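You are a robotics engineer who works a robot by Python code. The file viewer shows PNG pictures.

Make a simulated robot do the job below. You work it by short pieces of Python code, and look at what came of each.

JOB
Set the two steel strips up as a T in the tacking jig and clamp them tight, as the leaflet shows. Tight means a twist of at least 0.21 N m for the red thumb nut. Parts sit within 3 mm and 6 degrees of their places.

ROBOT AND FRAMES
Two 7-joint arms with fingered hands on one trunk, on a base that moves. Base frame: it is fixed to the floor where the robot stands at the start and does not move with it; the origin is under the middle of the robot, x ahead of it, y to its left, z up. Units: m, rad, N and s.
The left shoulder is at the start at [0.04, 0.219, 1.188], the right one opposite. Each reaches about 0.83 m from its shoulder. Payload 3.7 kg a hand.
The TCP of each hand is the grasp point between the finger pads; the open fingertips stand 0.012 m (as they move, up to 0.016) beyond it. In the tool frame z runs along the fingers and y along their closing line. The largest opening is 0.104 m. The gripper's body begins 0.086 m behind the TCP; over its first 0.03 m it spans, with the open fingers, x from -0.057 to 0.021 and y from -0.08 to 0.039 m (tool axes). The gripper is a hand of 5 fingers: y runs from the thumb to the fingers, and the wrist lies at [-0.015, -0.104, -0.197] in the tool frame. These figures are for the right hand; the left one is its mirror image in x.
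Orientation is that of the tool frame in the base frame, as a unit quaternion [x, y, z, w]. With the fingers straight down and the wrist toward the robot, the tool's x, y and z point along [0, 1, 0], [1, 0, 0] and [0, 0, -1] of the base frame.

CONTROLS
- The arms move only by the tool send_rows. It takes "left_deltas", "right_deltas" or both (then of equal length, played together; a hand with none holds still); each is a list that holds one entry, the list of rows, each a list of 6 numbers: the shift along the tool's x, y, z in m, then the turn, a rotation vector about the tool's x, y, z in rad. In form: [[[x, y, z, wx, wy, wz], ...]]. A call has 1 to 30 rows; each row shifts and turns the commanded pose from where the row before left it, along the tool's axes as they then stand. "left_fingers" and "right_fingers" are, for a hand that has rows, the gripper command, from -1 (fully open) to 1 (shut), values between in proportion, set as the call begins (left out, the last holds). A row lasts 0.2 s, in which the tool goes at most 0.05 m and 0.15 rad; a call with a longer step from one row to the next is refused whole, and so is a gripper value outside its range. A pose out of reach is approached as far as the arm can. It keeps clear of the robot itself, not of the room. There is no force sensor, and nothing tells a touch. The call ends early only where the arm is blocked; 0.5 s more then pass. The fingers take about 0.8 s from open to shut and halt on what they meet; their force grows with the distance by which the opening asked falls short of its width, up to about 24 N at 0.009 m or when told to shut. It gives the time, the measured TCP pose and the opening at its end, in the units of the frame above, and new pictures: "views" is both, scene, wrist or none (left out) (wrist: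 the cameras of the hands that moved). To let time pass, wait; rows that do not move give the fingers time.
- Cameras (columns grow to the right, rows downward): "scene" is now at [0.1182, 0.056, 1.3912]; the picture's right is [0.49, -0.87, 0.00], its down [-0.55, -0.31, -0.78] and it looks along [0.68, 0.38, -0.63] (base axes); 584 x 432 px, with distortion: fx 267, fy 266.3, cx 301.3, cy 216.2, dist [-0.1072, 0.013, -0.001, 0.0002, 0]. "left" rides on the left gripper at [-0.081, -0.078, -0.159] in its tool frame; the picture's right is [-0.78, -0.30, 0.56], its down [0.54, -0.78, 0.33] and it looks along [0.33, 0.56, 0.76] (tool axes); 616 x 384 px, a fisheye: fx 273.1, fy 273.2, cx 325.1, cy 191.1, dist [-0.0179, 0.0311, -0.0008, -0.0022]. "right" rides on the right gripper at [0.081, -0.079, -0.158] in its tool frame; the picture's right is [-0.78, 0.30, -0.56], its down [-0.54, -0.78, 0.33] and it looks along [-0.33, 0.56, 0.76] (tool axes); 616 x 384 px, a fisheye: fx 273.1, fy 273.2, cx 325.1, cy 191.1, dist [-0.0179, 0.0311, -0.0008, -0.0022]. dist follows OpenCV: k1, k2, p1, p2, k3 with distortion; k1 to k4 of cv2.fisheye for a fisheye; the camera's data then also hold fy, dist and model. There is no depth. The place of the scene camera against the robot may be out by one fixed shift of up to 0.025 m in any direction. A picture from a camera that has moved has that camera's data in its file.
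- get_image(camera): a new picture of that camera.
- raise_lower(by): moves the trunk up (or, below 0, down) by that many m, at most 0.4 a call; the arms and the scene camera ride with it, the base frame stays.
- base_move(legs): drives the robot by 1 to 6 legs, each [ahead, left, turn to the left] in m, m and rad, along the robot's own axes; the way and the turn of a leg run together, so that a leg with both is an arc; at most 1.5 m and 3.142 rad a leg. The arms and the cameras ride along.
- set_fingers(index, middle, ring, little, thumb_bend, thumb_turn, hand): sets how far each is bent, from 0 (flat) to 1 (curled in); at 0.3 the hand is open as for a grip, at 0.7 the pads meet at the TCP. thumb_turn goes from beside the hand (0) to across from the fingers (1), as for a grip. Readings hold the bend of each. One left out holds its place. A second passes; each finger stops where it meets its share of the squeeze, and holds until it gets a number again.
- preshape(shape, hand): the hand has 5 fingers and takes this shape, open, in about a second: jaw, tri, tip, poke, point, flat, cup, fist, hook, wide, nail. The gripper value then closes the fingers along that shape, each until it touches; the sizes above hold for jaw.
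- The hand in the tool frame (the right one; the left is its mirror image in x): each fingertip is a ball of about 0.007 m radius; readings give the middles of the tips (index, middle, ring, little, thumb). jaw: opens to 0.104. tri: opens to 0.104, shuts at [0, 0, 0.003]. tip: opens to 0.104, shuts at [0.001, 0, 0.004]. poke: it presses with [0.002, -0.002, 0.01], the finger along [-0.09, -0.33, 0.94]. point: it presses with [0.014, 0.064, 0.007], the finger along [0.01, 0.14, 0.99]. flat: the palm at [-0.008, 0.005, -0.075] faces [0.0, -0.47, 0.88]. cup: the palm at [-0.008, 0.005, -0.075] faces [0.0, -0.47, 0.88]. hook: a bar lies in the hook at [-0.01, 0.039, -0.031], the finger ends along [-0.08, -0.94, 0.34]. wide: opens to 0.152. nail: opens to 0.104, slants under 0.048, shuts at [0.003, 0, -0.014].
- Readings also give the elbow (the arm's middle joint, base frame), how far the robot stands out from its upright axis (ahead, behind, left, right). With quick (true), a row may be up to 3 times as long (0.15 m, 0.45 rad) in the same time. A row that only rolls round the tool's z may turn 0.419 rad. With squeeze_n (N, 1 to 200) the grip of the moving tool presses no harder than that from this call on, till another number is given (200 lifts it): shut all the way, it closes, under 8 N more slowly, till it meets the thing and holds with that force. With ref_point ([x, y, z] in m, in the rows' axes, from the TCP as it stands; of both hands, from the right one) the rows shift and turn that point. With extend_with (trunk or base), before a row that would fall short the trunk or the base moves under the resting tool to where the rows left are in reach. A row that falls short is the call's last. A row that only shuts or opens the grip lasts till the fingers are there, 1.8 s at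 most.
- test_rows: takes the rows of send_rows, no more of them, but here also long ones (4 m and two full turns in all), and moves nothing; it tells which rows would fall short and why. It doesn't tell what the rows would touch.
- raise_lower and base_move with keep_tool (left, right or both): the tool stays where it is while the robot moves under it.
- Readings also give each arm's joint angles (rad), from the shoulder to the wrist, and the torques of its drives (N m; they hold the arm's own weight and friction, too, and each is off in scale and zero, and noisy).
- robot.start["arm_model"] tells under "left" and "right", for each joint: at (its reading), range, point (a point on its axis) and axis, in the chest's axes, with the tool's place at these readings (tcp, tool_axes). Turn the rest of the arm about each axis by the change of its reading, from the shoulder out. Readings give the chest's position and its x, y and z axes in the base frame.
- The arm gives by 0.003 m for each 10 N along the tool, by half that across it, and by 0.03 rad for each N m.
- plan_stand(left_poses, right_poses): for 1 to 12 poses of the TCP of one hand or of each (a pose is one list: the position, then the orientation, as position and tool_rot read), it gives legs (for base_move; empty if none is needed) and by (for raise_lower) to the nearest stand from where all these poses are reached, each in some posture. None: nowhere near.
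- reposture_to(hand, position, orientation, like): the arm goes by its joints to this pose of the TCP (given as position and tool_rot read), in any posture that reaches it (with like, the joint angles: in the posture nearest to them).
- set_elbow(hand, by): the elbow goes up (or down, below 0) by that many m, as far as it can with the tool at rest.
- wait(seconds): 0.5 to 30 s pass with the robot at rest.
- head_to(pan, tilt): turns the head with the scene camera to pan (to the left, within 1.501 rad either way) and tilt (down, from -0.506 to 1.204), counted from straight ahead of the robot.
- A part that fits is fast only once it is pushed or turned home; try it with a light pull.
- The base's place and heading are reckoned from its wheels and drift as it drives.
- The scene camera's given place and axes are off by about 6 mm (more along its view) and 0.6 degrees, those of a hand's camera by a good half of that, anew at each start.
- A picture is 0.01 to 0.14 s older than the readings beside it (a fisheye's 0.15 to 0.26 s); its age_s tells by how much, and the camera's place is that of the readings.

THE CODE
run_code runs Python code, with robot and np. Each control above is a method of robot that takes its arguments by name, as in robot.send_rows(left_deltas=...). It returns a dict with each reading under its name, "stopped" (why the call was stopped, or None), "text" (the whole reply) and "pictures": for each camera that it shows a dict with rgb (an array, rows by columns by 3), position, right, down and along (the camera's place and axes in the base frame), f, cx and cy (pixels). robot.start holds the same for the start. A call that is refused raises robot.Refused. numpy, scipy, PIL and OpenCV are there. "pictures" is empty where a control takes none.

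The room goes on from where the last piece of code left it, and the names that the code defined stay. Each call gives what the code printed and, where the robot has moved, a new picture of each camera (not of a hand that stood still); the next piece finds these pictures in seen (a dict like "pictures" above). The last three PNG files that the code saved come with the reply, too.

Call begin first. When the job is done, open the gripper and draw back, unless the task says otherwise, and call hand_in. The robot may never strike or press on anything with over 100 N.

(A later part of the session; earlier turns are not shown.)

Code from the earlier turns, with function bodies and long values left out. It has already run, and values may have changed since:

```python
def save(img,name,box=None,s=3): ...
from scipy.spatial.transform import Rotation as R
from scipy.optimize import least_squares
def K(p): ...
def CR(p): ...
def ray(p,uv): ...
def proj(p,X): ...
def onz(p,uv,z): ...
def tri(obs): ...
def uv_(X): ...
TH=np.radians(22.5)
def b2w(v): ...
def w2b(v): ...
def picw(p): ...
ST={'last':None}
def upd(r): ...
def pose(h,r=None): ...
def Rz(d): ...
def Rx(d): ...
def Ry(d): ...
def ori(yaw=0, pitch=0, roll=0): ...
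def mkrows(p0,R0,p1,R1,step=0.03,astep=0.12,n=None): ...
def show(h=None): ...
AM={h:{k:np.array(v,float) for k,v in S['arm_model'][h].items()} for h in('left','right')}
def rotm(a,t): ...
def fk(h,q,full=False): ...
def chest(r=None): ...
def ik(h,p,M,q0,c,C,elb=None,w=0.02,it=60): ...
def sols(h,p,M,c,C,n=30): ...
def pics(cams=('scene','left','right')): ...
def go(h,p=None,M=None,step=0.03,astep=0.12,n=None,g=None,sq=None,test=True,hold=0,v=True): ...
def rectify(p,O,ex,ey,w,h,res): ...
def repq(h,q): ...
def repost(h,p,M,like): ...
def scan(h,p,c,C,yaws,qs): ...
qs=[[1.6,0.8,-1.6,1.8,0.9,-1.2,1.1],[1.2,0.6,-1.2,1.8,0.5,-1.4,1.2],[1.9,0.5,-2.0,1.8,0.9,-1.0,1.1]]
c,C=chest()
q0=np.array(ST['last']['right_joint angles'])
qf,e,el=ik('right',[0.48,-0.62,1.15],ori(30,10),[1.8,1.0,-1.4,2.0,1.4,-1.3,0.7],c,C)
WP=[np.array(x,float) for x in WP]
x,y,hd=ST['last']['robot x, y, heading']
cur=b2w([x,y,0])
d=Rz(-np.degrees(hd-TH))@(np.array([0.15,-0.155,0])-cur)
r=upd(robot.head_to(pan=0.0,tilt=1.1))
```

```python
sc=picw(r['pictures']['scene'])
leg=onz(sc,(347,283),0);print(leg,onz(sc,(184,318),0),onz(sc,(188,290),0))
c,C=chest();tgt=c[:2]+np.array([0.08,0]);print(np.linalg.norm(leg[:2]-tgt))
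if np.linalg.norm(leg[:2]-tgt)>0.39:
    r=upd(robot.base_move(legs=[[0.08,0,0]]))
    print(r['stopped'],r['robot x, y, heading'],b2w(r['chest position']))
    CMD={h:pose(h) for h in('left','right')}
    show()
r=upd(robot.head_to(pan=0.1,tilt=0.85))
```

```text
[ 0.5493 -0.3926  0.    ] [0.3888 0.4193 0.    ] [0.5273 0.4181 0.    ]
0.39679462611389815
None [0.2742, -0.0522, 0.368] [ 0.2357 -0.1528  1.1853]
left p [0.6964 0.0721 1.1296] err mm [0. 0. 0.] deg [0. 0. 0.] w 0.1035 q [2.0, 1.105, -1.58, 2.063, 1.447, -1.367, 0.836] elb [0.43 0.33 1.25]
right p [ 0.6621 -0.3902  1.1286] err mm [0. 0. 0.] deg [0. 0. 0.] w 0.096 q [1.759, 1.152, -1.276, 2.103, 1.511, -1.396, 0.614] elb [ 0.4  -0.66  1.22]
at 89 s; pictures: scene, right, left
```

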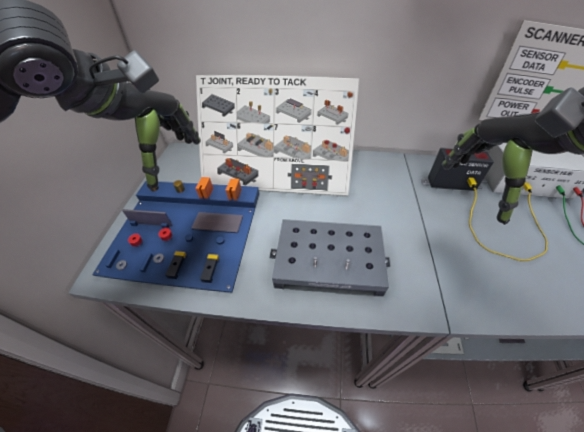

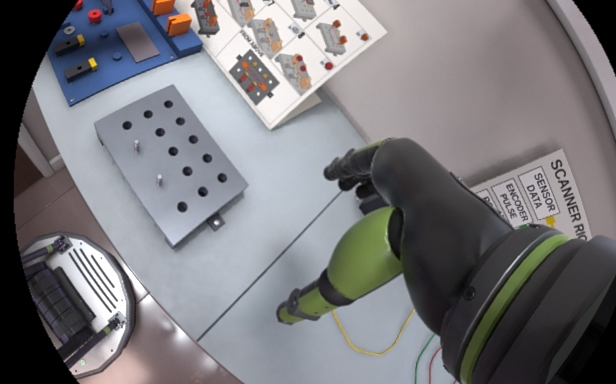

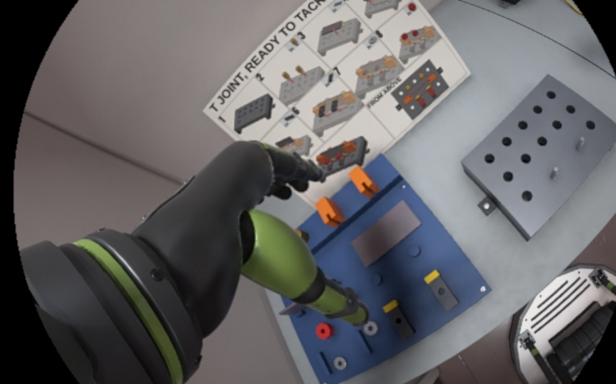

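```python
def snap(cam):
    x=robot.get_image(camera=cam); p=picw(x['pictures'][cam]); p['cam']=cam
    if 'left_position' in x: upd(x)
    p['pose']={h:pose(h) for h in('left','right')}; p['r']=ST['last']
    return p
x=robot.get_image(camera='left');print(x.keys())
def show(h=None):
    r=ST['last']
    for hh in ([h] if h else ['left','right']):
        p,M=pose(hh); e=R.from_matrix(M@CMD[hh][1].T).as_rotvec()
        print(hh[0],'p',p,'err',np.round((p-CMD[hh][0])*1000,1),np.round(np.degrees(e),1),'w',r[hh+'_grip_width'],'q',np.round(r[hh+'_joint angles'],2),'elb',np.round(b2w(r[hh+'_elbow']),2))
CAL=[]
go('right',[0.62,-0.5,1.13],ori(20))
for p,o in [((0.72,-0.08,1.08),ori(0)),((0.72,-0.10,1.0),ori(0)),((0.74,-0.14,1.0),ori(-30)),((0.72,-0.2,1.0),ori(-60)),((0.76,-0.2,1.0),ori(-90)),((0.76,-0.2,1.08),ori(-90,10)),((0.74,-0.24,1.02),ori(-120)),((0.74,-0.18,1.03),ori(-45,20)),((0.70,-0.10,1.03),ori(-20,0,-20))]:
    if not go('left',p,o): continue
    upd(robot.wait(seconds=0.5)); CAL.append(snap('left'))
def sheet(L,name,cols=3,s=1):
    L=[x['rgb'] if isinstance(x,dict) else x for x in L]
    h=max(x.shape[0] for x in L);w=max(x.shape[1] for x in L);rows=-(-len(L)//cols)
    out=np.zeros((rows*h,cols*w,3),np.uint8)
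    for i,x in enumerate(L): out[i//cols*h:i//cols*h+x.shape[0],i%cols*w:i%cols*w+x.shape[1]]=x
    save(out,name,None,s)
sheet(CAL,'a.png')
```

```text
dict_keys(['stopped', 'text', 'taken', 'pictures'])
r p [ 0.621  -0.5006  1.1313] err [ 1.  -0.6  1.3] [ 0.2 -0.  -0.3] w 0.096 q [ 1.71  1.49 -1.2   2.08  1.68 -1.38  0.26] elb [ 0.3  -0.69  1.2 ]
l p [ 0.7196 -0.0825  1.0799] err [-0.4 -2.5 -0.1] [ 0.1  0.1 -0.1] w 0.1035 q [ 1.9   0.59 -1.65  1.96  1.23 -1.46  1.43] elb [0.54 0.22 1.28]
l p [ 0.7209 -0.0998  0.9997] err [ 0.9  0.2 -0.3] [ 0.1  0.1 -0.1] w 0.1035 q [ 1.76  0.53 -1.75  1.98  1.04 -1.39  1.56] elb [0.56 0.2  1.24]
l p [ 0.7396 -0.1403  0.9999] err [-0.4 -0.3 -0.1] [ 0.1  0.1 -0. ] w 0.1035 q [ 1.75  0.53 -1.74  1.83  1.18 -1.02  0.96] elb [0.56 0.2  1.23]
l p [ 0.7198 -0.2004  0.999 ] err [-0.2 -0.4 -1. ] [ 0.1  0.  -0. ] w 0.1035 q [ 1.7   0.43 -1.69  1.69  1.49 -0.87  0.3 ] elb [0.57 0.17 1.22]
l p [ 0.7594 -0.2009  0.9998] err [-0.6 -0.9 -0.2] [-0.1  0.1 -0.2] w 0.1035 q [ 1.54  0.3  -1.48  1.23  1.92 -1.12 -0.7 ] elb [0.59 0.13 1.18]
l p [ 0.7602 -0.2018  1.0808] err [ 0.2 -1.8  0.8] [ 0.3 -0.1 -0. ] w 0.1035 q [ 1.61  0.37 -1.38  1.26  2.05 -1.13 -0.72] elb [0.58 0.16 1.2 ]
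l p [ 0.7403 -0.2404  1.0195] err [ 0.3 -0.4 -0.5] [ 0.2 -0.1 -0.1] w 0.1035 q [ 1.56  0.03 -1.39  0.86  2.05 -1.48 -1.24] elb [0.6  0.05 1.18]
l p [ 0.7413 -0.1811  1.0299] err [ 1.3 -1.1 -0.1] [-0.2  0.2 -0.1] w 0.1035 q [ 1.54  0.63 -1.56  1.96  0.86 -0.78  0.86] elb [0.55 0.23 1.18]
l p [ 0.6998 -0.1003  1.0307] err [-0.2 -0.3  0.7] [-0.  -0.2 -0.1] w 0.1035 q [ 1.57  0.83 -1.49  2.04  1.25 -1.    1.09] elb [0.51 0.28 1.19]
at 116 s; pictures: scene, right, left, a.png
```

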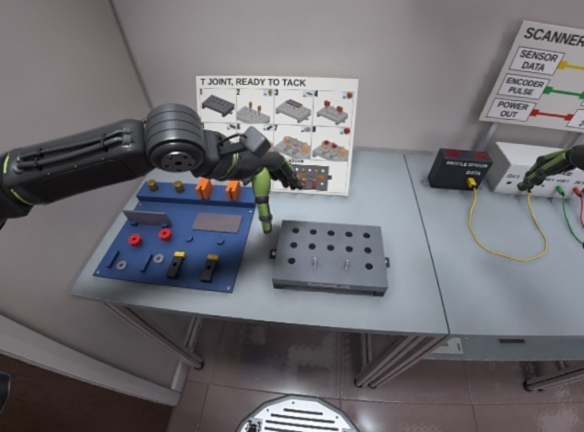

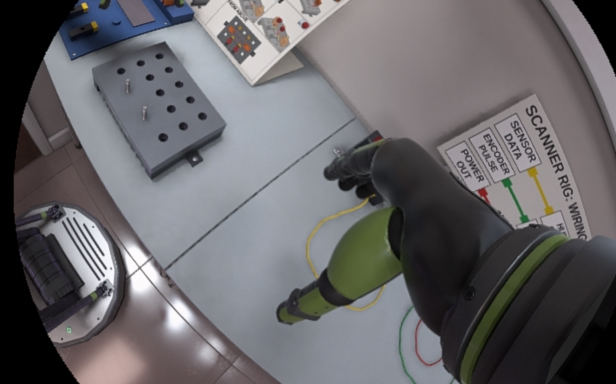

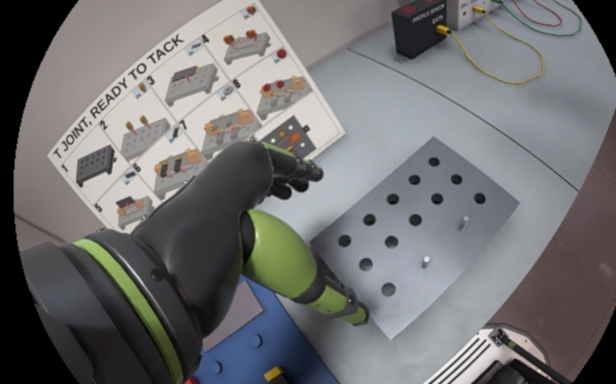

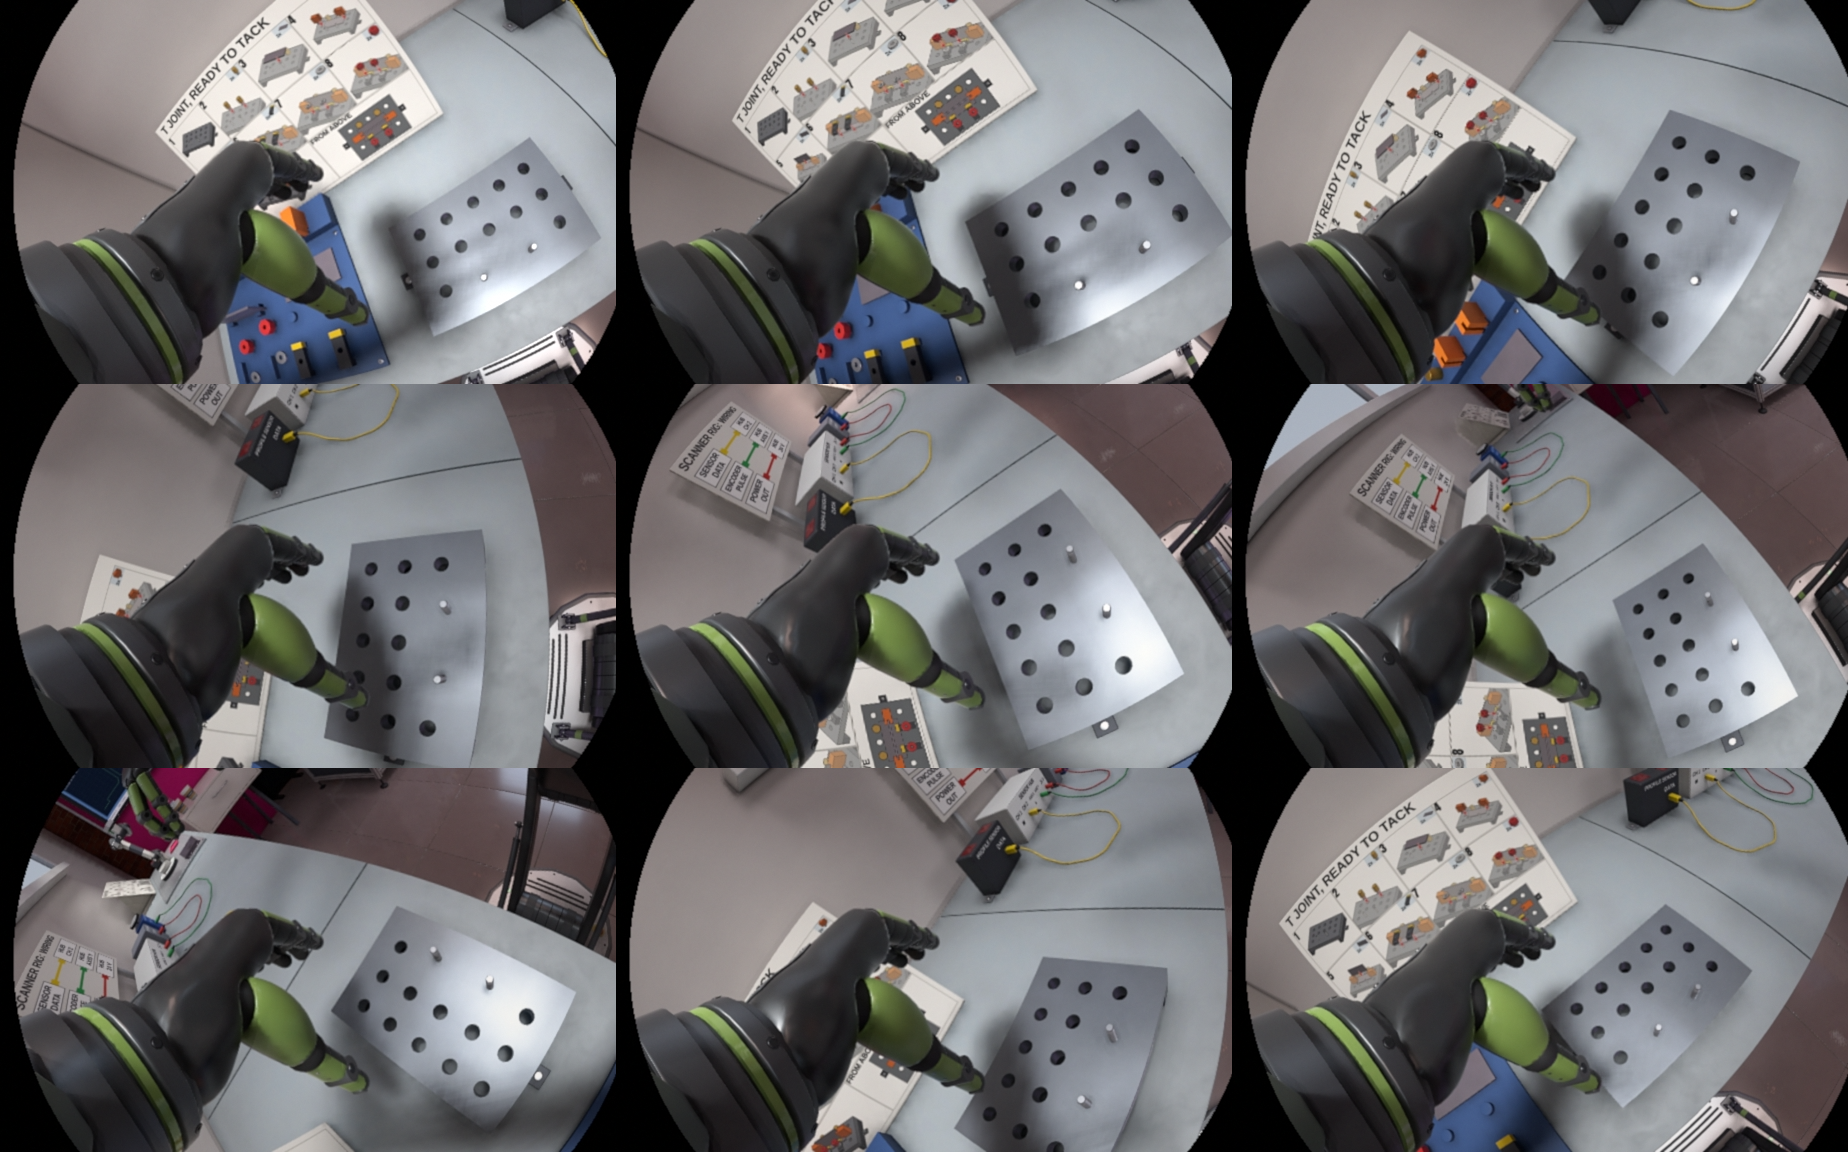

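```python
TR=[]
for p,o in [((0.74,0.12,1.03),ori(0)),((0.80,0.20,1.03),ori(20)),((0.80,0.12,1.03),ori(-45)),((0.76,0.22,1.03),ori(0))]:
    if not go('left',p,o): continue
    upd(robot.wait(seconds=0.5)); TR.append(snap('left'))
    if b2w(ST['last']['left_elbow'])[1]>0.34: print('elbow');break
print(ST['last']['stands out'])
sheet(TR,'a.png',2,1.5)
CALR=[]
for p,o in [((0.72,-0.29,1.06),ori(0)),((0.72,-0.27,1.0),ori(15)),((0.72,-0.2,1.0),ori(50)),((0.76,-0.19,1.0),ori(90)),((0.74,-0.16,1.05),ori(110)),((0.72,-0.24,1.03),ori(45,20)),((0.70,-0.28,1.03),ori(30,0,25))]:
    if not go('right',p,o): continue
    upd(robot.wait(seconds=0.5)); CALR.append(snap('right'))
sheet(CALR,'b.png')
```

```text
l p [0.739  0.1177 1.0295] err [-1.  -2.3 -0.5] [-0.3 -0.  -0.1] w 0.1035 q [ 1.69  1.15 -1.57  2.    1.16 -1.24  0.94] elb [0.43 0.34 1.2 ]
elbow
[0.577, 0.329, 0.567, 0.6]
r p [ 0.7198 -0.2898  1.0609] err [-0.2  0.2  0.9] [ 0.2 -0.1  0.1] w 0.096 q [ 1.66  0.74 -1.43  2.02  1.1  -1.51  1.24] elb [ 0.51 -0.58  1.21]
r p [ 0.7211 -0.2708  1.0011] err [ 1.1 -0.8  1.1] [-0.2  0.   0.1] w 0.096 q [ 1.52  0.75 -1.47  2.01  1.02 -1.29  1.03] elb [ 0.5  -0.58  1.18]
r p [ 0.7207 -0.1988  1.0012] err [0.7 1.2 1.2] [0.1 0.2 0. ] w 0.096 q [ 1.49  0.63 -1.44  1.83  1.32 -1.05  0.34] elb [ 0.53 -0.55  1.17]
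r p [ 0.7602 -0.1879  1.0021] err [0.2 2.1 2.1] [0.3 0.2 0.2] w 0.096 q [ 1.43  0.42 -1.3   1.29  1.84 -1.26 -0.8 ] elb [ 0.56 -0.49  1.16]
r p [ 0.7403 -0.1582  1.0515] err [0.3 1.8 1.5] [-0.1  0.1  0.1] w 0.096 q [ 1.52  0.27 -1.27  1.13  1.97 -1.5  -1.06] elb [ 0.57 -0.44  1.18]
r p [ 0.7205 -0.2388  1.03  ] err [0.5 1.2 0. ] [ 0.2 -0.  -0.1] w 0.096 q [ 1.31  0.92 -1.29  2.07  1.08 -0.77  0.46] elb [ 0.46 -0.62  1.15]
r p [ 0.6999 -0.2796  1.0329] err [-0.1  0.4  2.9] [0.3 0.  0.3] w 0.096 q [ 1.36  0.95 -1.24  1.88  1.64 -1.    0.47] elb [ 0.46 -0.62  1.15]
at 142 s; pictures: scene, right, left, a.png, b.png
```

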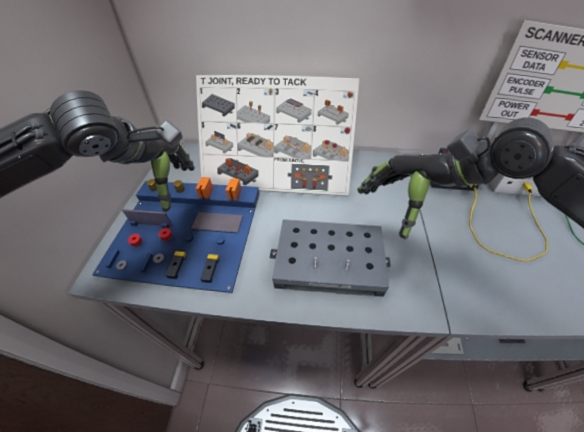

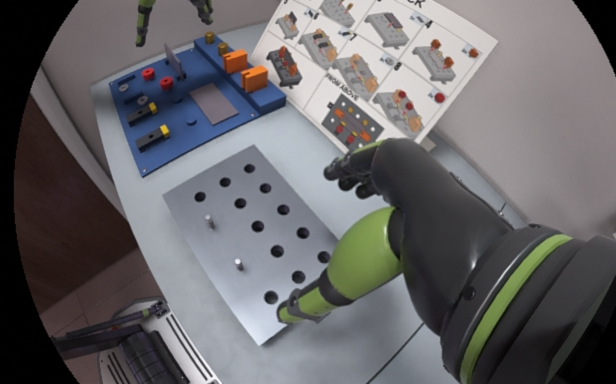

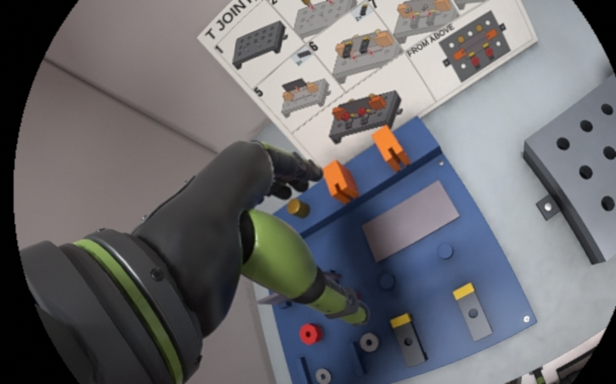

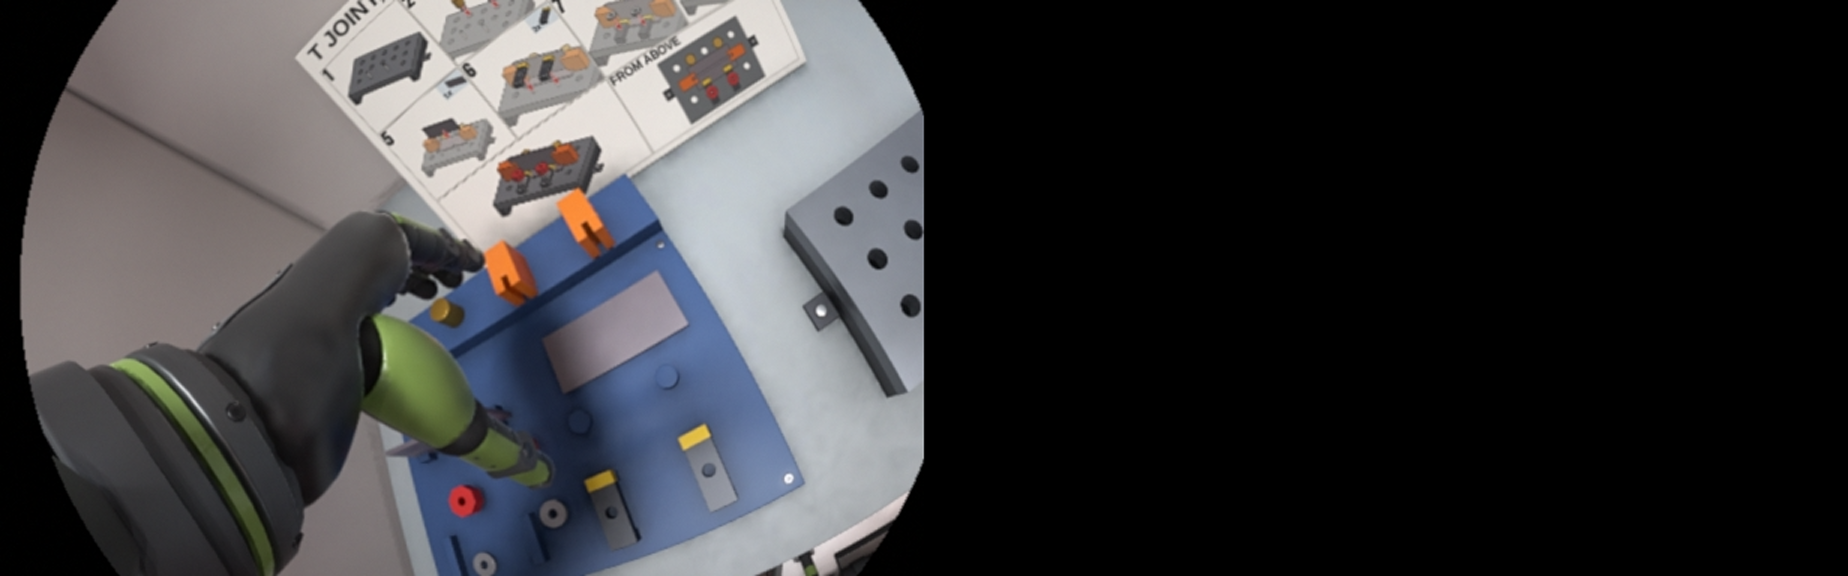

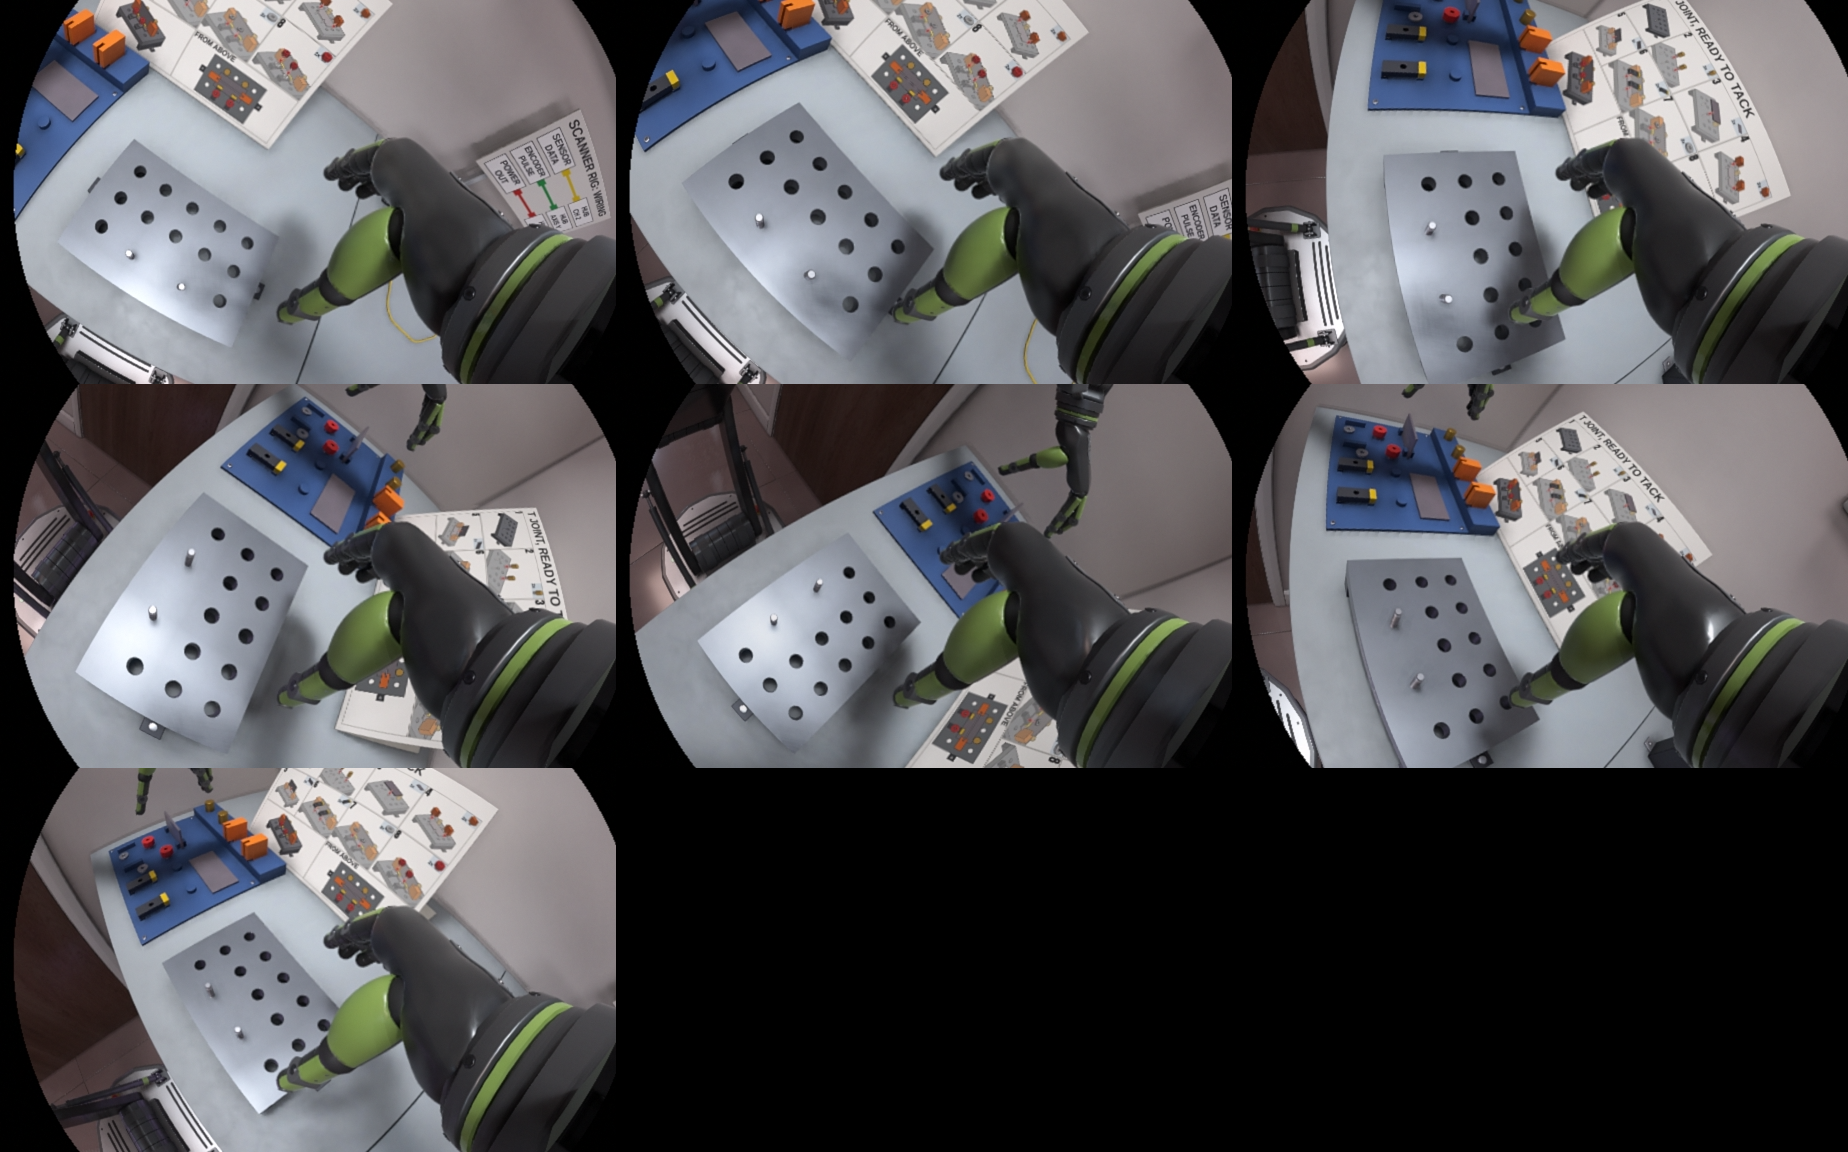

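```python
from scipy import ndimage as ndi
p=CAL[1]
px=[(386,229),(419,209),(452,189),(485,167),(516,146),(401,263),(436,244),(472,223),(507,200),(540,178),(416,300),(564,213)]
p2=CALR[1]
px2=[(180,136),(204,164),(229,191),(255,219),(280,246),(151,157),(175,186),(202,216),(230,246),(259,274),(120,181),(234,304)]
H=np.array([tri([(p,a),(p2,b)])[0] for a,b in zip(px,px2)]);print(H)
H=onz(p,px,0.905);print(H)
def gray(p):
    if 'g' not in p: p['g']=p['rgb'].astype(np.float32).mean(2)
    return p['g']
def samp(p,X,ch=None):
    sh=X.shape[:-1];uv=proj(p,X.reshape(-1,3)).reshape(-1,2)
    g=gray(p) if ch is None else ch
    return ndi.map_coordinates(g,[uv[:,1],uv[:,0]],order=1,mode='constant',cval=np.nan).reshape(sh)
def topview(p,c,z,w,h=None,res=0.0002):
    h=h or w
    return rectify(p,[c[0]+h/2,c[1]+w/2,z],[0,-1,0],[-1,0,0],w,h,res)
sheet([topview(q,H.mean(0),0.905,0.24,0.17,0.0005) for q in CAL+CALR],'a.png',4)
```

```text
[[ 0.7329 -0.1267  0.9305]
 [ 0.736  -0.1611  0.9225]
 [ 0.7344 -0.1967  0.9253]
 [ 0.7322 -0.2322  0.9292]
 [ 0.7291 -0.2658  0.9336]
 [ 0.6997 -0.1245  0.9245]
 [ 0.6995 -0.1598  0.9229]
 [ 0.6991 -0.1961  0.9225]
 [ 0.6983 -0.2326  0.9228]
 [ 0.6971 -0.2687  0.924 ]
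 [ 0.6646 -0.1212  0.9164]
 [ 0.6609 -0.268   0.9239]]
[[ 0.745  -0.1209  0.905 ]
 [ 0.7447 -0.1601  0.905 ]
 [ 0.7435 -0.1983  0.905 ]
 [ 0.7431 -0.2381  0.905 ]
 [ 0.7421 -0.2773  0.905 ]
 [ 0.7062 -0.1203  0.905 ]
 [ 0.7053 -0.1586  0.905 ]
 [ 0.7042 -0.1975  0.905 ]
 [ 0.7038 -0.237   0.905 ]
 [ 0.7024 -0.2761  0.905 ]
 [ 0.6671 -0.119   0.905 ]
 [ 0.6633 -0.2755  0.905 ]]
at 142 s; pictures: a.png
```

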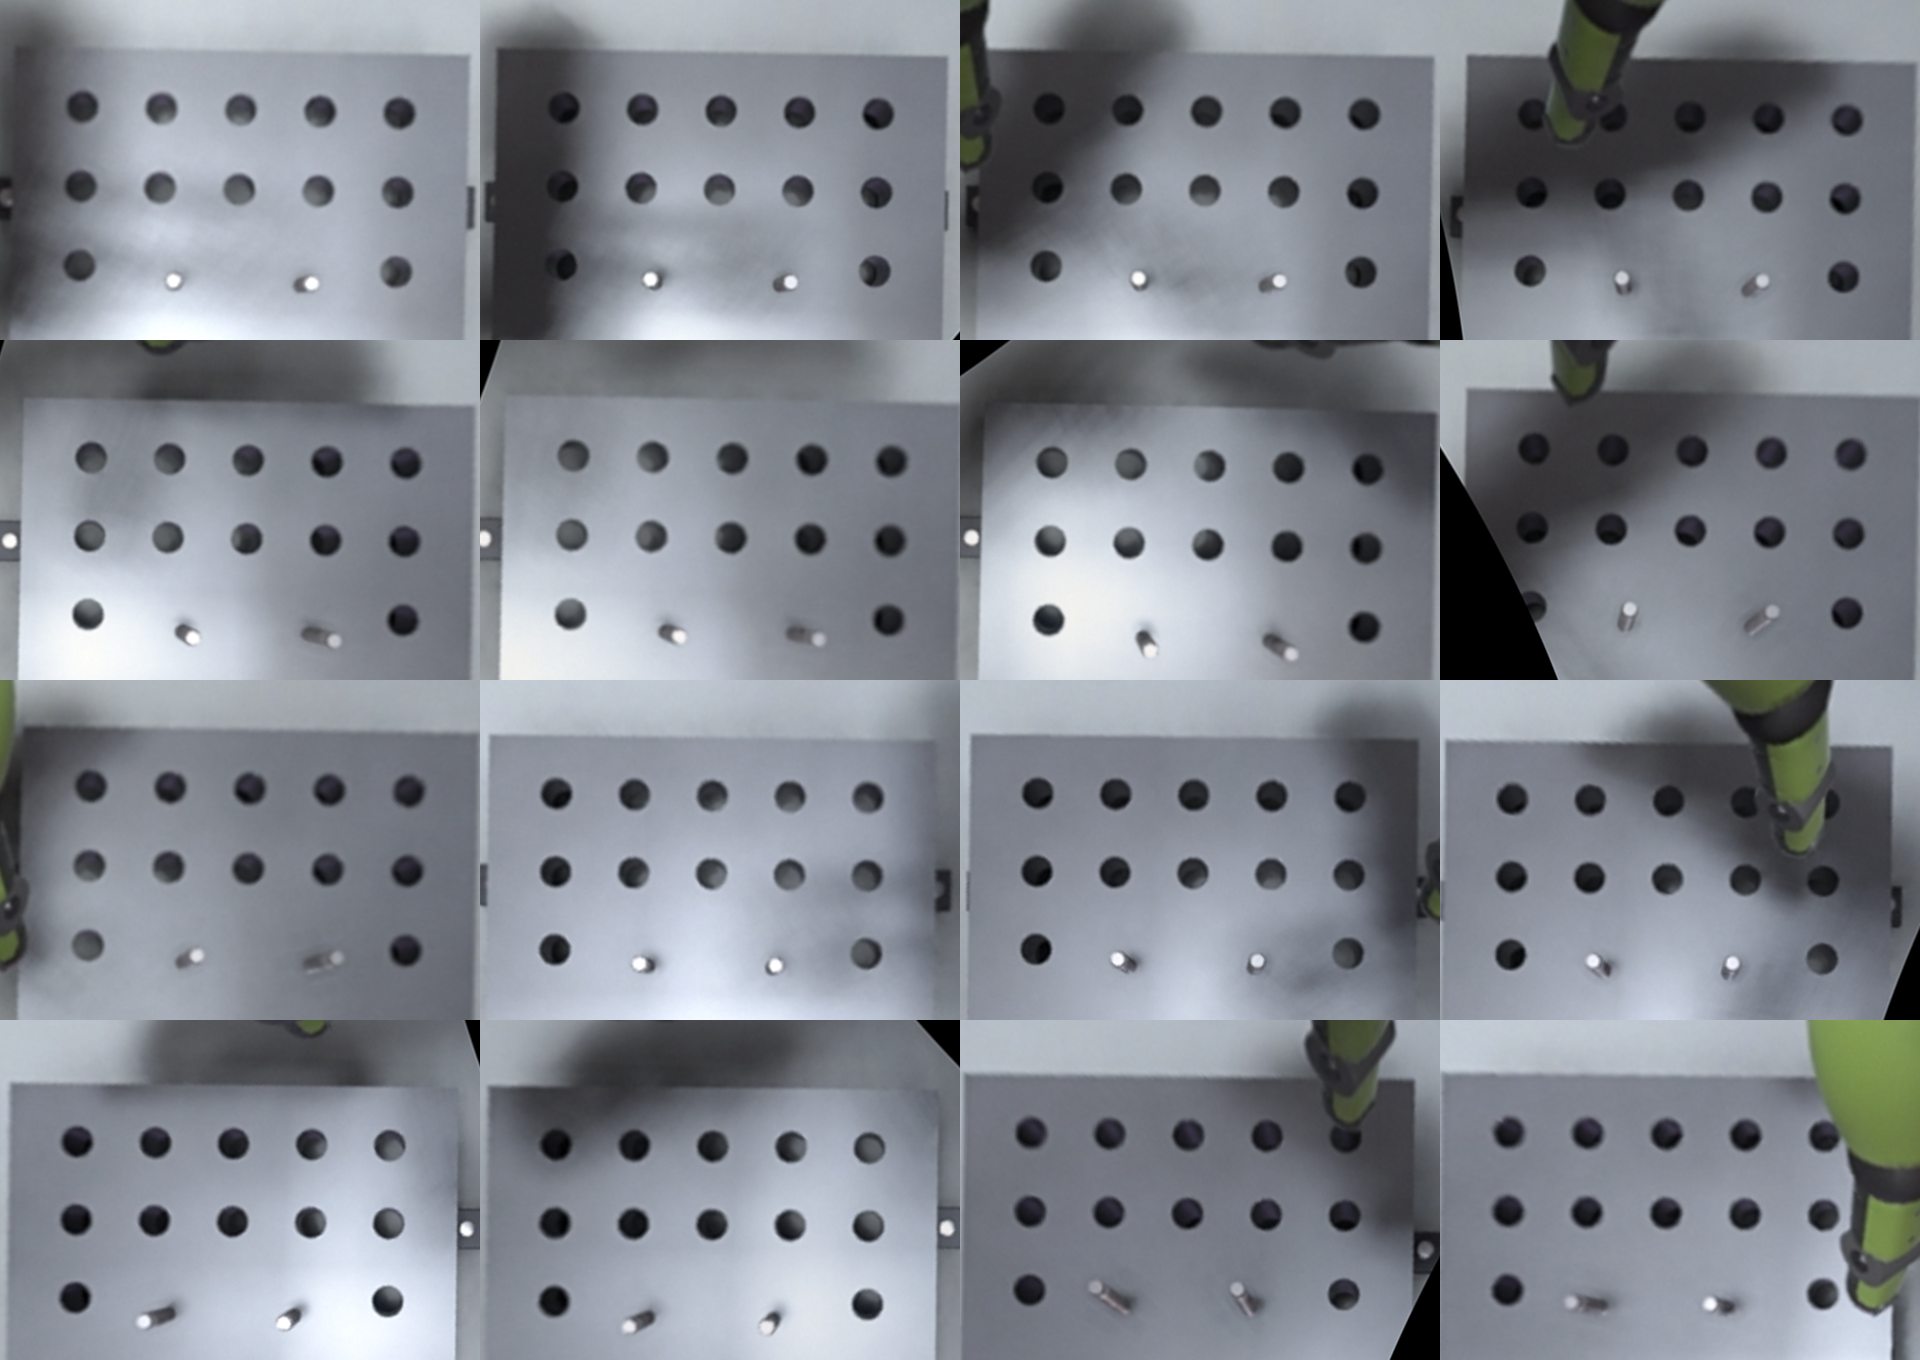

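```python
HJ=np.array([(0.04,v,0) for v in (.08,.04,0,-.04,-.08)]+[(0,v,0) for v in (.08,.04,0,-.04,-.08)]+[(-.04,.08,0),(-.04,-.08,0)])
def circfit(p,c,r,sign=1,win=0.002,ch=None,search=0.0,n=48,ex=None,ey=None):
    c=np.array(c,float);an=np.arange(n)*2*np.pi/n
    ex=np.array([1.,0,0]) if ex is None else ex; ey=np.array([0,1.,0]) if ey is None else ey
    D=np.cos(an)[:,None]*ex+np.sin(an)[:,None]*ey
    if search:
        g=np.arange(-search,search+1e-9,0.0006);G=g[:,None,None]*ex+g[None,:,None]*ey
        a=samp(p,c+G[:,:,None,:]+D*(r+0.0012),ch)-samp(p,c+G[:,:,None,:]+D*(r-0.0012),ch)
        a=np.nan_to_num(a*sign);sc=(np.sign(a)*np.sqrt(np.abs(a))).mean(2);i,j=np.unravel_index(sc.argmax(),sc.shape);c=c+G[i,j]
    rr=r
    for it in range(3):
        rs=np.arange(rr-win,rr+win,0.0001);V=np.nan_to_num(samp(p,c+D[:,None,:]*rs[None,:,None],ch))
        g=ndi.gaussian_filter1d(V,4,axis=1,order=1,mode='nearest')*sign
        k=g.argmax(1);w=g.max(1);e=rs[k];ok=(k>1)&(k<len(rs)-2)&(w>0.3*np.median(w))
        if ok.sum()<10: return c,rr,1,0
        A=np.c_[np.cos(an),np.sin(an),np.ones(n)][ok]
        s=least_squares(lambda x:(A@x-e[ok])*1000,[0,0,rr],loss='soft_l1',f_scale=0.15).x
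        c=c+s[0]*ex+s[1]*ey;rr=s[2];res=np.sqrt(np.mean((A@s-e[ok])**2))
    return c,rr,res,ok.mean()
def findholes(p,Hs,search=0.008,r=0.0079):
    out=[]
    for i,h in enumerate(Hs):
        c,rr,res,ok=circfit(p,h,r,search=search)
        if res<0.00035 and ok>0.85 and abs(rr-r)<0.0006: out.append((i,proj(p,c),rr))
    return out
H0=np.array([0.7035,-0.1985,0.905])+HJ@Rz(-1).T
for q in CAL+CALR: q['holes']=findholes(q,H0)
print([len(q['holes']) for q in CAL+CALR])
def corr(p,x):
    q=dict(p);C0=CR(p);Cn=C0@R.from_rotvec(x[3:6]).as_matrix()
    q['position']=p['position']+C0@x[:3];q['right'],q['down'],q['along']=Cn.T
    if len(x)>6: q['f']=p['f']*(1+x[6]);q['fy']=p['fy']*(1+x[6]);q['cx']=p['cx']+x[7]*273;q['cy']=p['cy']+x[8]*273
    return q
def jigH(x): return x[:3]+HJ@R.from_rotvec(x[3:6]).as_matrix().T*(1+x[6])
def resid(x,views,n):
    out=[]
    Hs=jigH(x[:7])
    for q in views:
        cq=corr(q,x[7:7+n]);idx=[h[0] for h in q['holes']]
        out.append((proj(cq,Hs[idx])-np.array([h[1] for h in q['holes']])).ravel())
    return np.concatenate(out)
SOL={}
for nm,V in (('left',CAL),('right',CALR)):
  for n in (6,9):
    s=least_squares(resid,np.r_[0.7035,-0.1985,0.905,0,0,-0.017,0,np.zeros(n)],args=(V,n),x_scale=0.001)
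    print(nm,n,'rms',np.sqrt(np.mean(s.fun**2)),'jig',s.x[:7],'cam',s.x[7:]);SOL[nm,n]=s.x
    if n==6: print([np.round(resid(s.x,[q],n).reshape(-1,2).mean(0),2).tolist() for q in V])
```

```text
[12, 12, 12, 10, 12, 12, 12, 11, 12, 12, 12, 10, 12, 12, 12, 12]
left 6 rms 0.43937659009495433 jig [ 0.7006 -0.1978  0.9069 -0.0006  0.004  -0.0127 -0.0011] cam [-0.0025 -0.0001 -0.0068 -0.0116  0.0014 -0.0029]
[[-0.15, -0.52], [0.13, -0.07], [0.34, 0.25], [0.03, -0.37], [-0.01, -0.62], [0.22, -0.46], [0.16, 0.73], [-0.85, 0.18], [0.06, 0.82]]
left 9 rms 0.4182647873540129 jig [ 0.7005 -0.1978  0.9079  0.0058  0.0076 -0.0145 -0.0031] cam [-0.0065 -0.0009 -0.0141 -0.0269 -0.0063  0.0028  0.0274 -0.0215  0.0149]
right 6 rms 0.4877801152147786 jig [ 0.7007 -0.1965  0.9052 -0.0045 -0.0018 -0.0307 -0.0106] cam [ 0.0006 -0.0013 -0.0046 -0.0193  0.0093  0.008 ]
[[0.92, -0.39], [-0.76, -0.1], [0.79, 0.16], [0.08, -0.38], [-0.03, 0.18], [-0.3, 0.42], [-0.56, 0.13]]
right 9 rms 0.4751431384691453 jig [ 0.7008 -0.1965  0.9053 -0.0051  0.003  -0.0301 -0.0096] cam [ 0.0015 -0.0017 -0.0084 -0.0261 -0.008   0.0077  0.014  -0.0138  0.0059]
at 142 s; pictures: none, as the robot has not moved
```

```python
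def jac(p,h):
    k='J'+h
    if k not in p:
        r=p['r'];c,C=chest(r);pp,MM,pts,ax=fk(h,r[h+'_joint angles'],True)
        p[k]=((c+pts@C.T),ax@C.T)
    return p[k]
def corrj(p,x,dq):
    h=p['cam'];pts,ax=jac(p,h)
    w=(ax*dq[:,None]).sum(0);t=(np.cross(ax,p['position']-pts)*dq[:,None]).sum(0)
    q=dict(p);Rw=R.from_rotvec(w).as_matrix()
    q['position']=p['position']+t
    for k in('right','down','along'):q[k]=Rw@p[k]
    return corr(q,x)
def resid2(x,views,sj=0.004,per=False):
    out=[];Hs=jigH(np.r_[x[:6],0])
    for q in views:
        o=6 if q['cam']=='left' else 19
        cq=corrj(q,x[o:o+6],x[o+6:o+13]);idx=[h[0] for h in q['holes']]
        out.append((proj(cq,Hs[idx])-np.array([h[1] for h in q['holes']])).ravel())
    if per: return out
    return np.concatenate(out+[x[12:19]/sj*0.7,x[25:32]/sj*0.7,x[3:5]/0.002])
x0=np.r_[0.7035,-0.1985,0.905,0,0,-0.017,np.zeros(26)]
s=least_squares(resid2,x0,args=(CAL+CALR,),x_scale=0.001);XC=s.x
o=resid2(XC,CAL+CALR,per=True);print(np.sqrt(np.mean(np.concatenate(o)**2)));print(XC[:6],XC[6:12],XC[12:19],XC[19:25],XC[25:],sep='\n')
print([np.round(a.reshape(-1,2).mean(0),2).tolist() for a in o])
def pnp(p,Hs,obs,wt=1.0):
    idx=[h[0] for h in obs];uv=np.array([h[1] for h in obs])
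    f=lambda x:np.r_[(proj(corr(p,x),Hs[idx]).reshape(-1,2)-uv).ravel()/0.15,wt*x[:3]/0.002,wt*x[3:]/0.004]
    s=least_squares(f,np.zeros(6),x_scale=0.001);return corr(p,s.x),s.x,np.sqrt(np.mean(s.fun[:-6]**2))*0.15
Hs=jigH(np.r_[XC[:6],0])
for q in CAL+CALR:
    o=6 if q['cam']=='left' else 19
    _,x,e=pnp(corrj(q,XC[o:o+6],XC[o+6:o+13]),Hs,q['holes']);print(q['cam'],np.round(x*1000,1),round(e,3))
```

```text
0.3791853499776397
[ 0.6997 -0.1963  0.9065 -0.0003 -0.0001 -0.0123]
[-0.0026  0.0005 -0.007  -0.0099  0.0008 -0.0046]
[-0.0017  0.004   0.0022  0.0044 -0.0004 -0.0036 -0.0005]
[ 0.0043  0.0024 -0.009  -0.0024  0.0057  0.0094]
[ 0.0016 -0.0062 -0.0014  0.0041 -0.0057 -0.0066 -0.0004]
[[-0.07, -0.52], [0.09, -0.02], [0.22, 0.27], [-0.06, -0.41], [-0.13, -0.55], [0.02, -0.41], [0.29, 0.63], [-0.55, 0.26], [0.14, 0.69], [0.57, -0.38], [-0.64, -0.07], [0.2, 0.16], [0.15, -0.19], [0.02, 0.03], [0.14, 0.37], [-0.4, 0.09]]
left [ 0.7 -0.5  0.8  0.9 -0.7  1.4] 0.048
left [ 0.   0.  -0.4  1.2 -0.4  1.3] 0.061
left [0.1 0.3 0.2 0.5 1.  1.7] 0.049
left [ 0.1 -0.  -0.9  1.8 -1.4 -1.1] 0.044
left [ 0.  -1.1 -0.1 -1.4 -0.7  1.5] 0.052
left [ 0.5 -0.5  1.1 -0.8  0.3  0.5] 0.039
left [ 0.6  0.   0.1 -3.6 -1.3 -2.3] 0.05
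left [-0.2  0.3 -0.5  1.3 -1.5  1.6] 0.033
left [-0.1  0.9  0.3  0.5  1.2  1.2] 0.056
right [ 2.2 -1.2 -0.8  0.2 -2.7 -3.5] 0.074
right [ 1.3 -0.2  1.1 -0.4 -8.4 -0.7] 0.085
right [ 0.9  0.1  0.2 -0.  -2.8 -0.6] 0.059
right [-0.2 -0.3  0.6 -1.5  0.8  1.7] 0.046
right [-0.2 -0.3  0.4 -3.2  1.2  3.5] 0.074
right [ 1.3  0.4  0.2  0.5 -4.1 -0.6] 0.057
right [ 0.8  0.4 -1.2  0.7 -2.9  2.3] 0.083
at 142 s; pictures: none, as the robot has not moved
```

```python
JO=XC[:3].copy();JR=Rz(np.degrees(XC[5]));Hs=JO+HJ@JR.T
def J(u,v,z=0): return JO+JR@np.array([u,v,z])
def toJ(X): return (np.asarray(X)-JO)@JR
def cal(p):
    o=6 if p['cam']=='left' else 19
    return corrj(p,XC[o:o+6],XC[o+6:o+13])
def loc(p,idx=None,search=0.003,v=True):
    q=cal(p);obs=findholes(q,Hs,search)
    if idx is not None: obs=[o for o in obs if o[0] in idx]
    if len(obs)==0:
        print('no holes');return q
    q2,x,e=pnp(q,Hs,obs)
    if v: print(p['cam'],'holes',[o[0] for o in obs],'rms %.2f'%e,np.round(x*1000,1))
    q2['holes']=obs;q2['dx']=x
    return q2
CL=[loc(q,v=False) for q in CAL];CRR=[loc(q,v=False) for q in CALR]
save(CAL[0],'a.png',(0,60,300,260),4);save(CALR[4],'b.png',(300,0,616,260),4)
```

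```text
at 142 s; pictures: a.png, b.png
```

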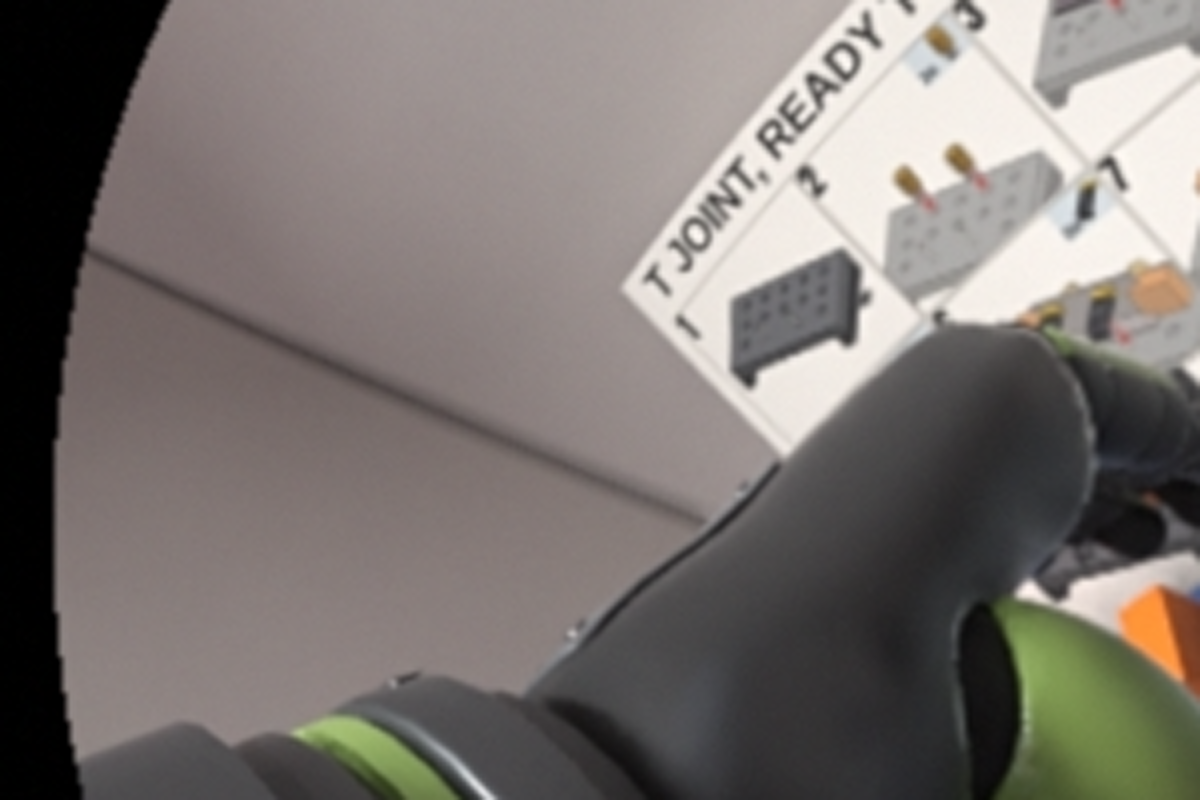

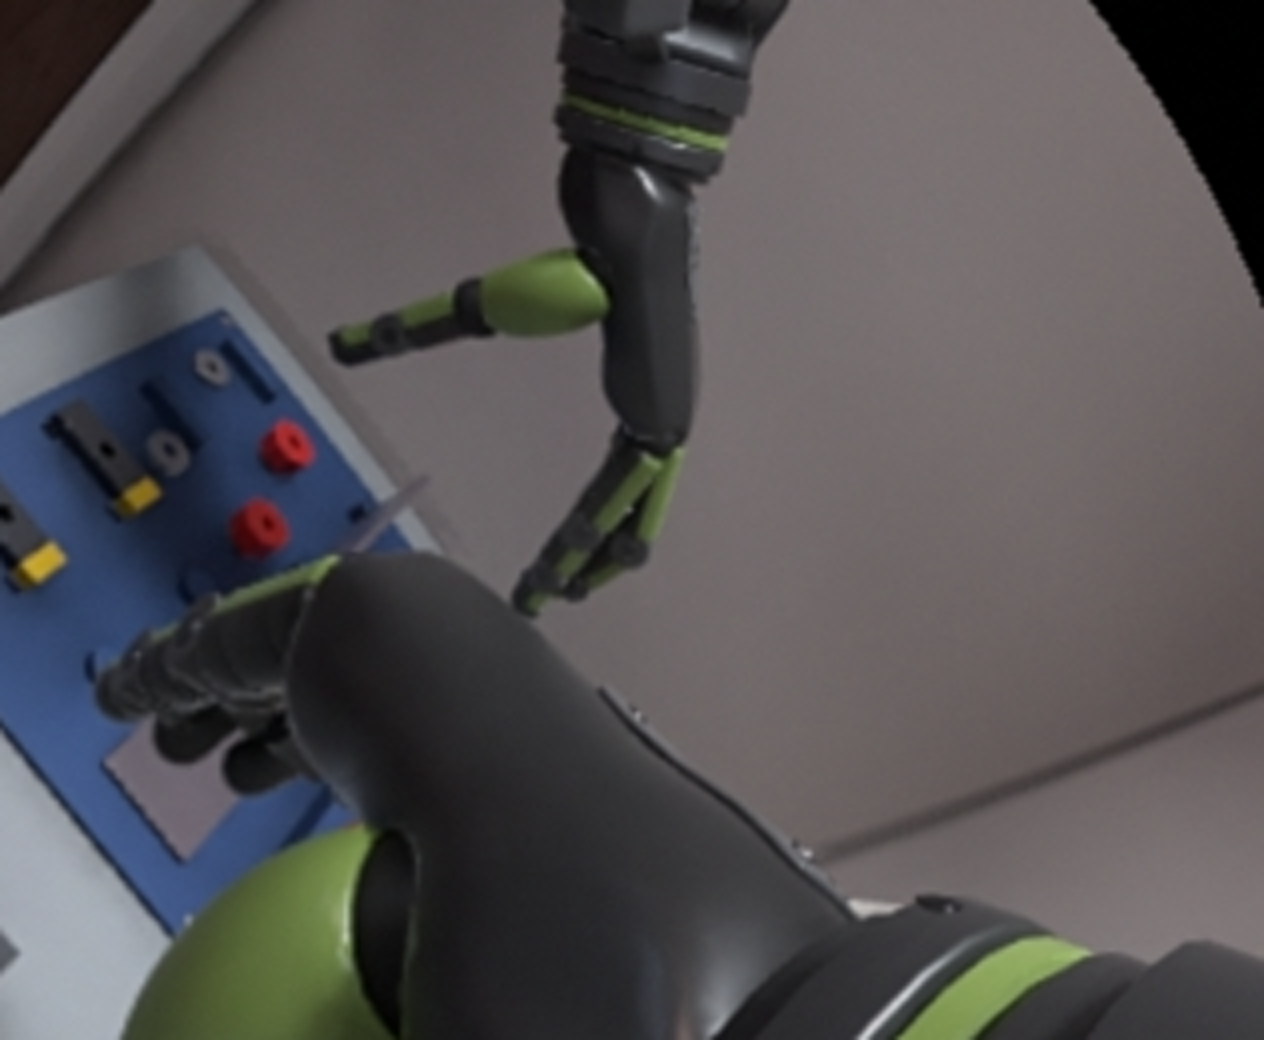

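```python
def tri2(obs):
    A=np.zeros((2,2));b=np.zeros(2)
    for p,uv in obs:
        d=ray(p,uv)[:2];d/=np.linalg.norm(d);M=np.eye(2)-np.outer(d,d);A+=M;b+=M@p['position'][:2]
    return np.linalg.solve(A,b)
T0=loc(TR[0])
print('corner',tri2([(CL[0],(175,190.5)),(CL[0],(100,160)),(T0,(217,153)),(T0,(60,68)),(CRR[4],(300+850/4,845/4))]))
print('table corner',onz(CRR[4],(300+197/4,243/4),0.866))
STUD=[]
for sv in (0.0335,-0.0335):
    obs=[]
    for q in CL+CRR:
        best=None
        c,rr,res,ok=circfit(q,J(-0.045,sv,0.026),0.004,sign=-1,win=0.0012,search=0.006)
        if res<0.0003 and ok>0.8: obs.append((q,proj(q,c)))
    X,e=tri(obs);print(toJ(X),e,rr);STUD.append(toJ(X))
```

```text
left holes [0, 1, 2, 5, 6, 10] rms 0.04 [-0.8  0.7  0.2  2.7 -0.1  1.4]
corner [1.1486 0.4022]
table corner [0.5561 0.3712 0.866 ]
[-0.048  0.032  0.028] [[0.1, -0.1], [-0.1, 0.1], [-0.0, 0.1], [-0.0, 0.0], [0.1, -0.1], [0.3, 0.1], [0.0, -0.1], [-0.1, -0.1], [0.0, -0.0], [0.2, -0.2], [0.2, -0.2], [0.0, -0.0], [-0.0, -0.0], [0.1, 0.1], [0.1, -0.1], [0.1, 0.2]] 0.002676242708530667
[-0.0481 -0.0319  0.0282] [[-0.1, 0.0], [0.2, -0.0], [0.2, -0.0], [0.1, -0.1], [0.1, -0.0], [0.3, 0.2], [0.2, -0.1], [0.1, 0.0], [-0.0, 0.1], [0.4, -0.0], [0.3, -0.2], [0.3, -0.0], [-0.1, -0.1], [0.0, -0.2], [0.2, -0.1]] 0.0028837528086706823
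at 142 s; pictures: none, as the robot has not moved
```

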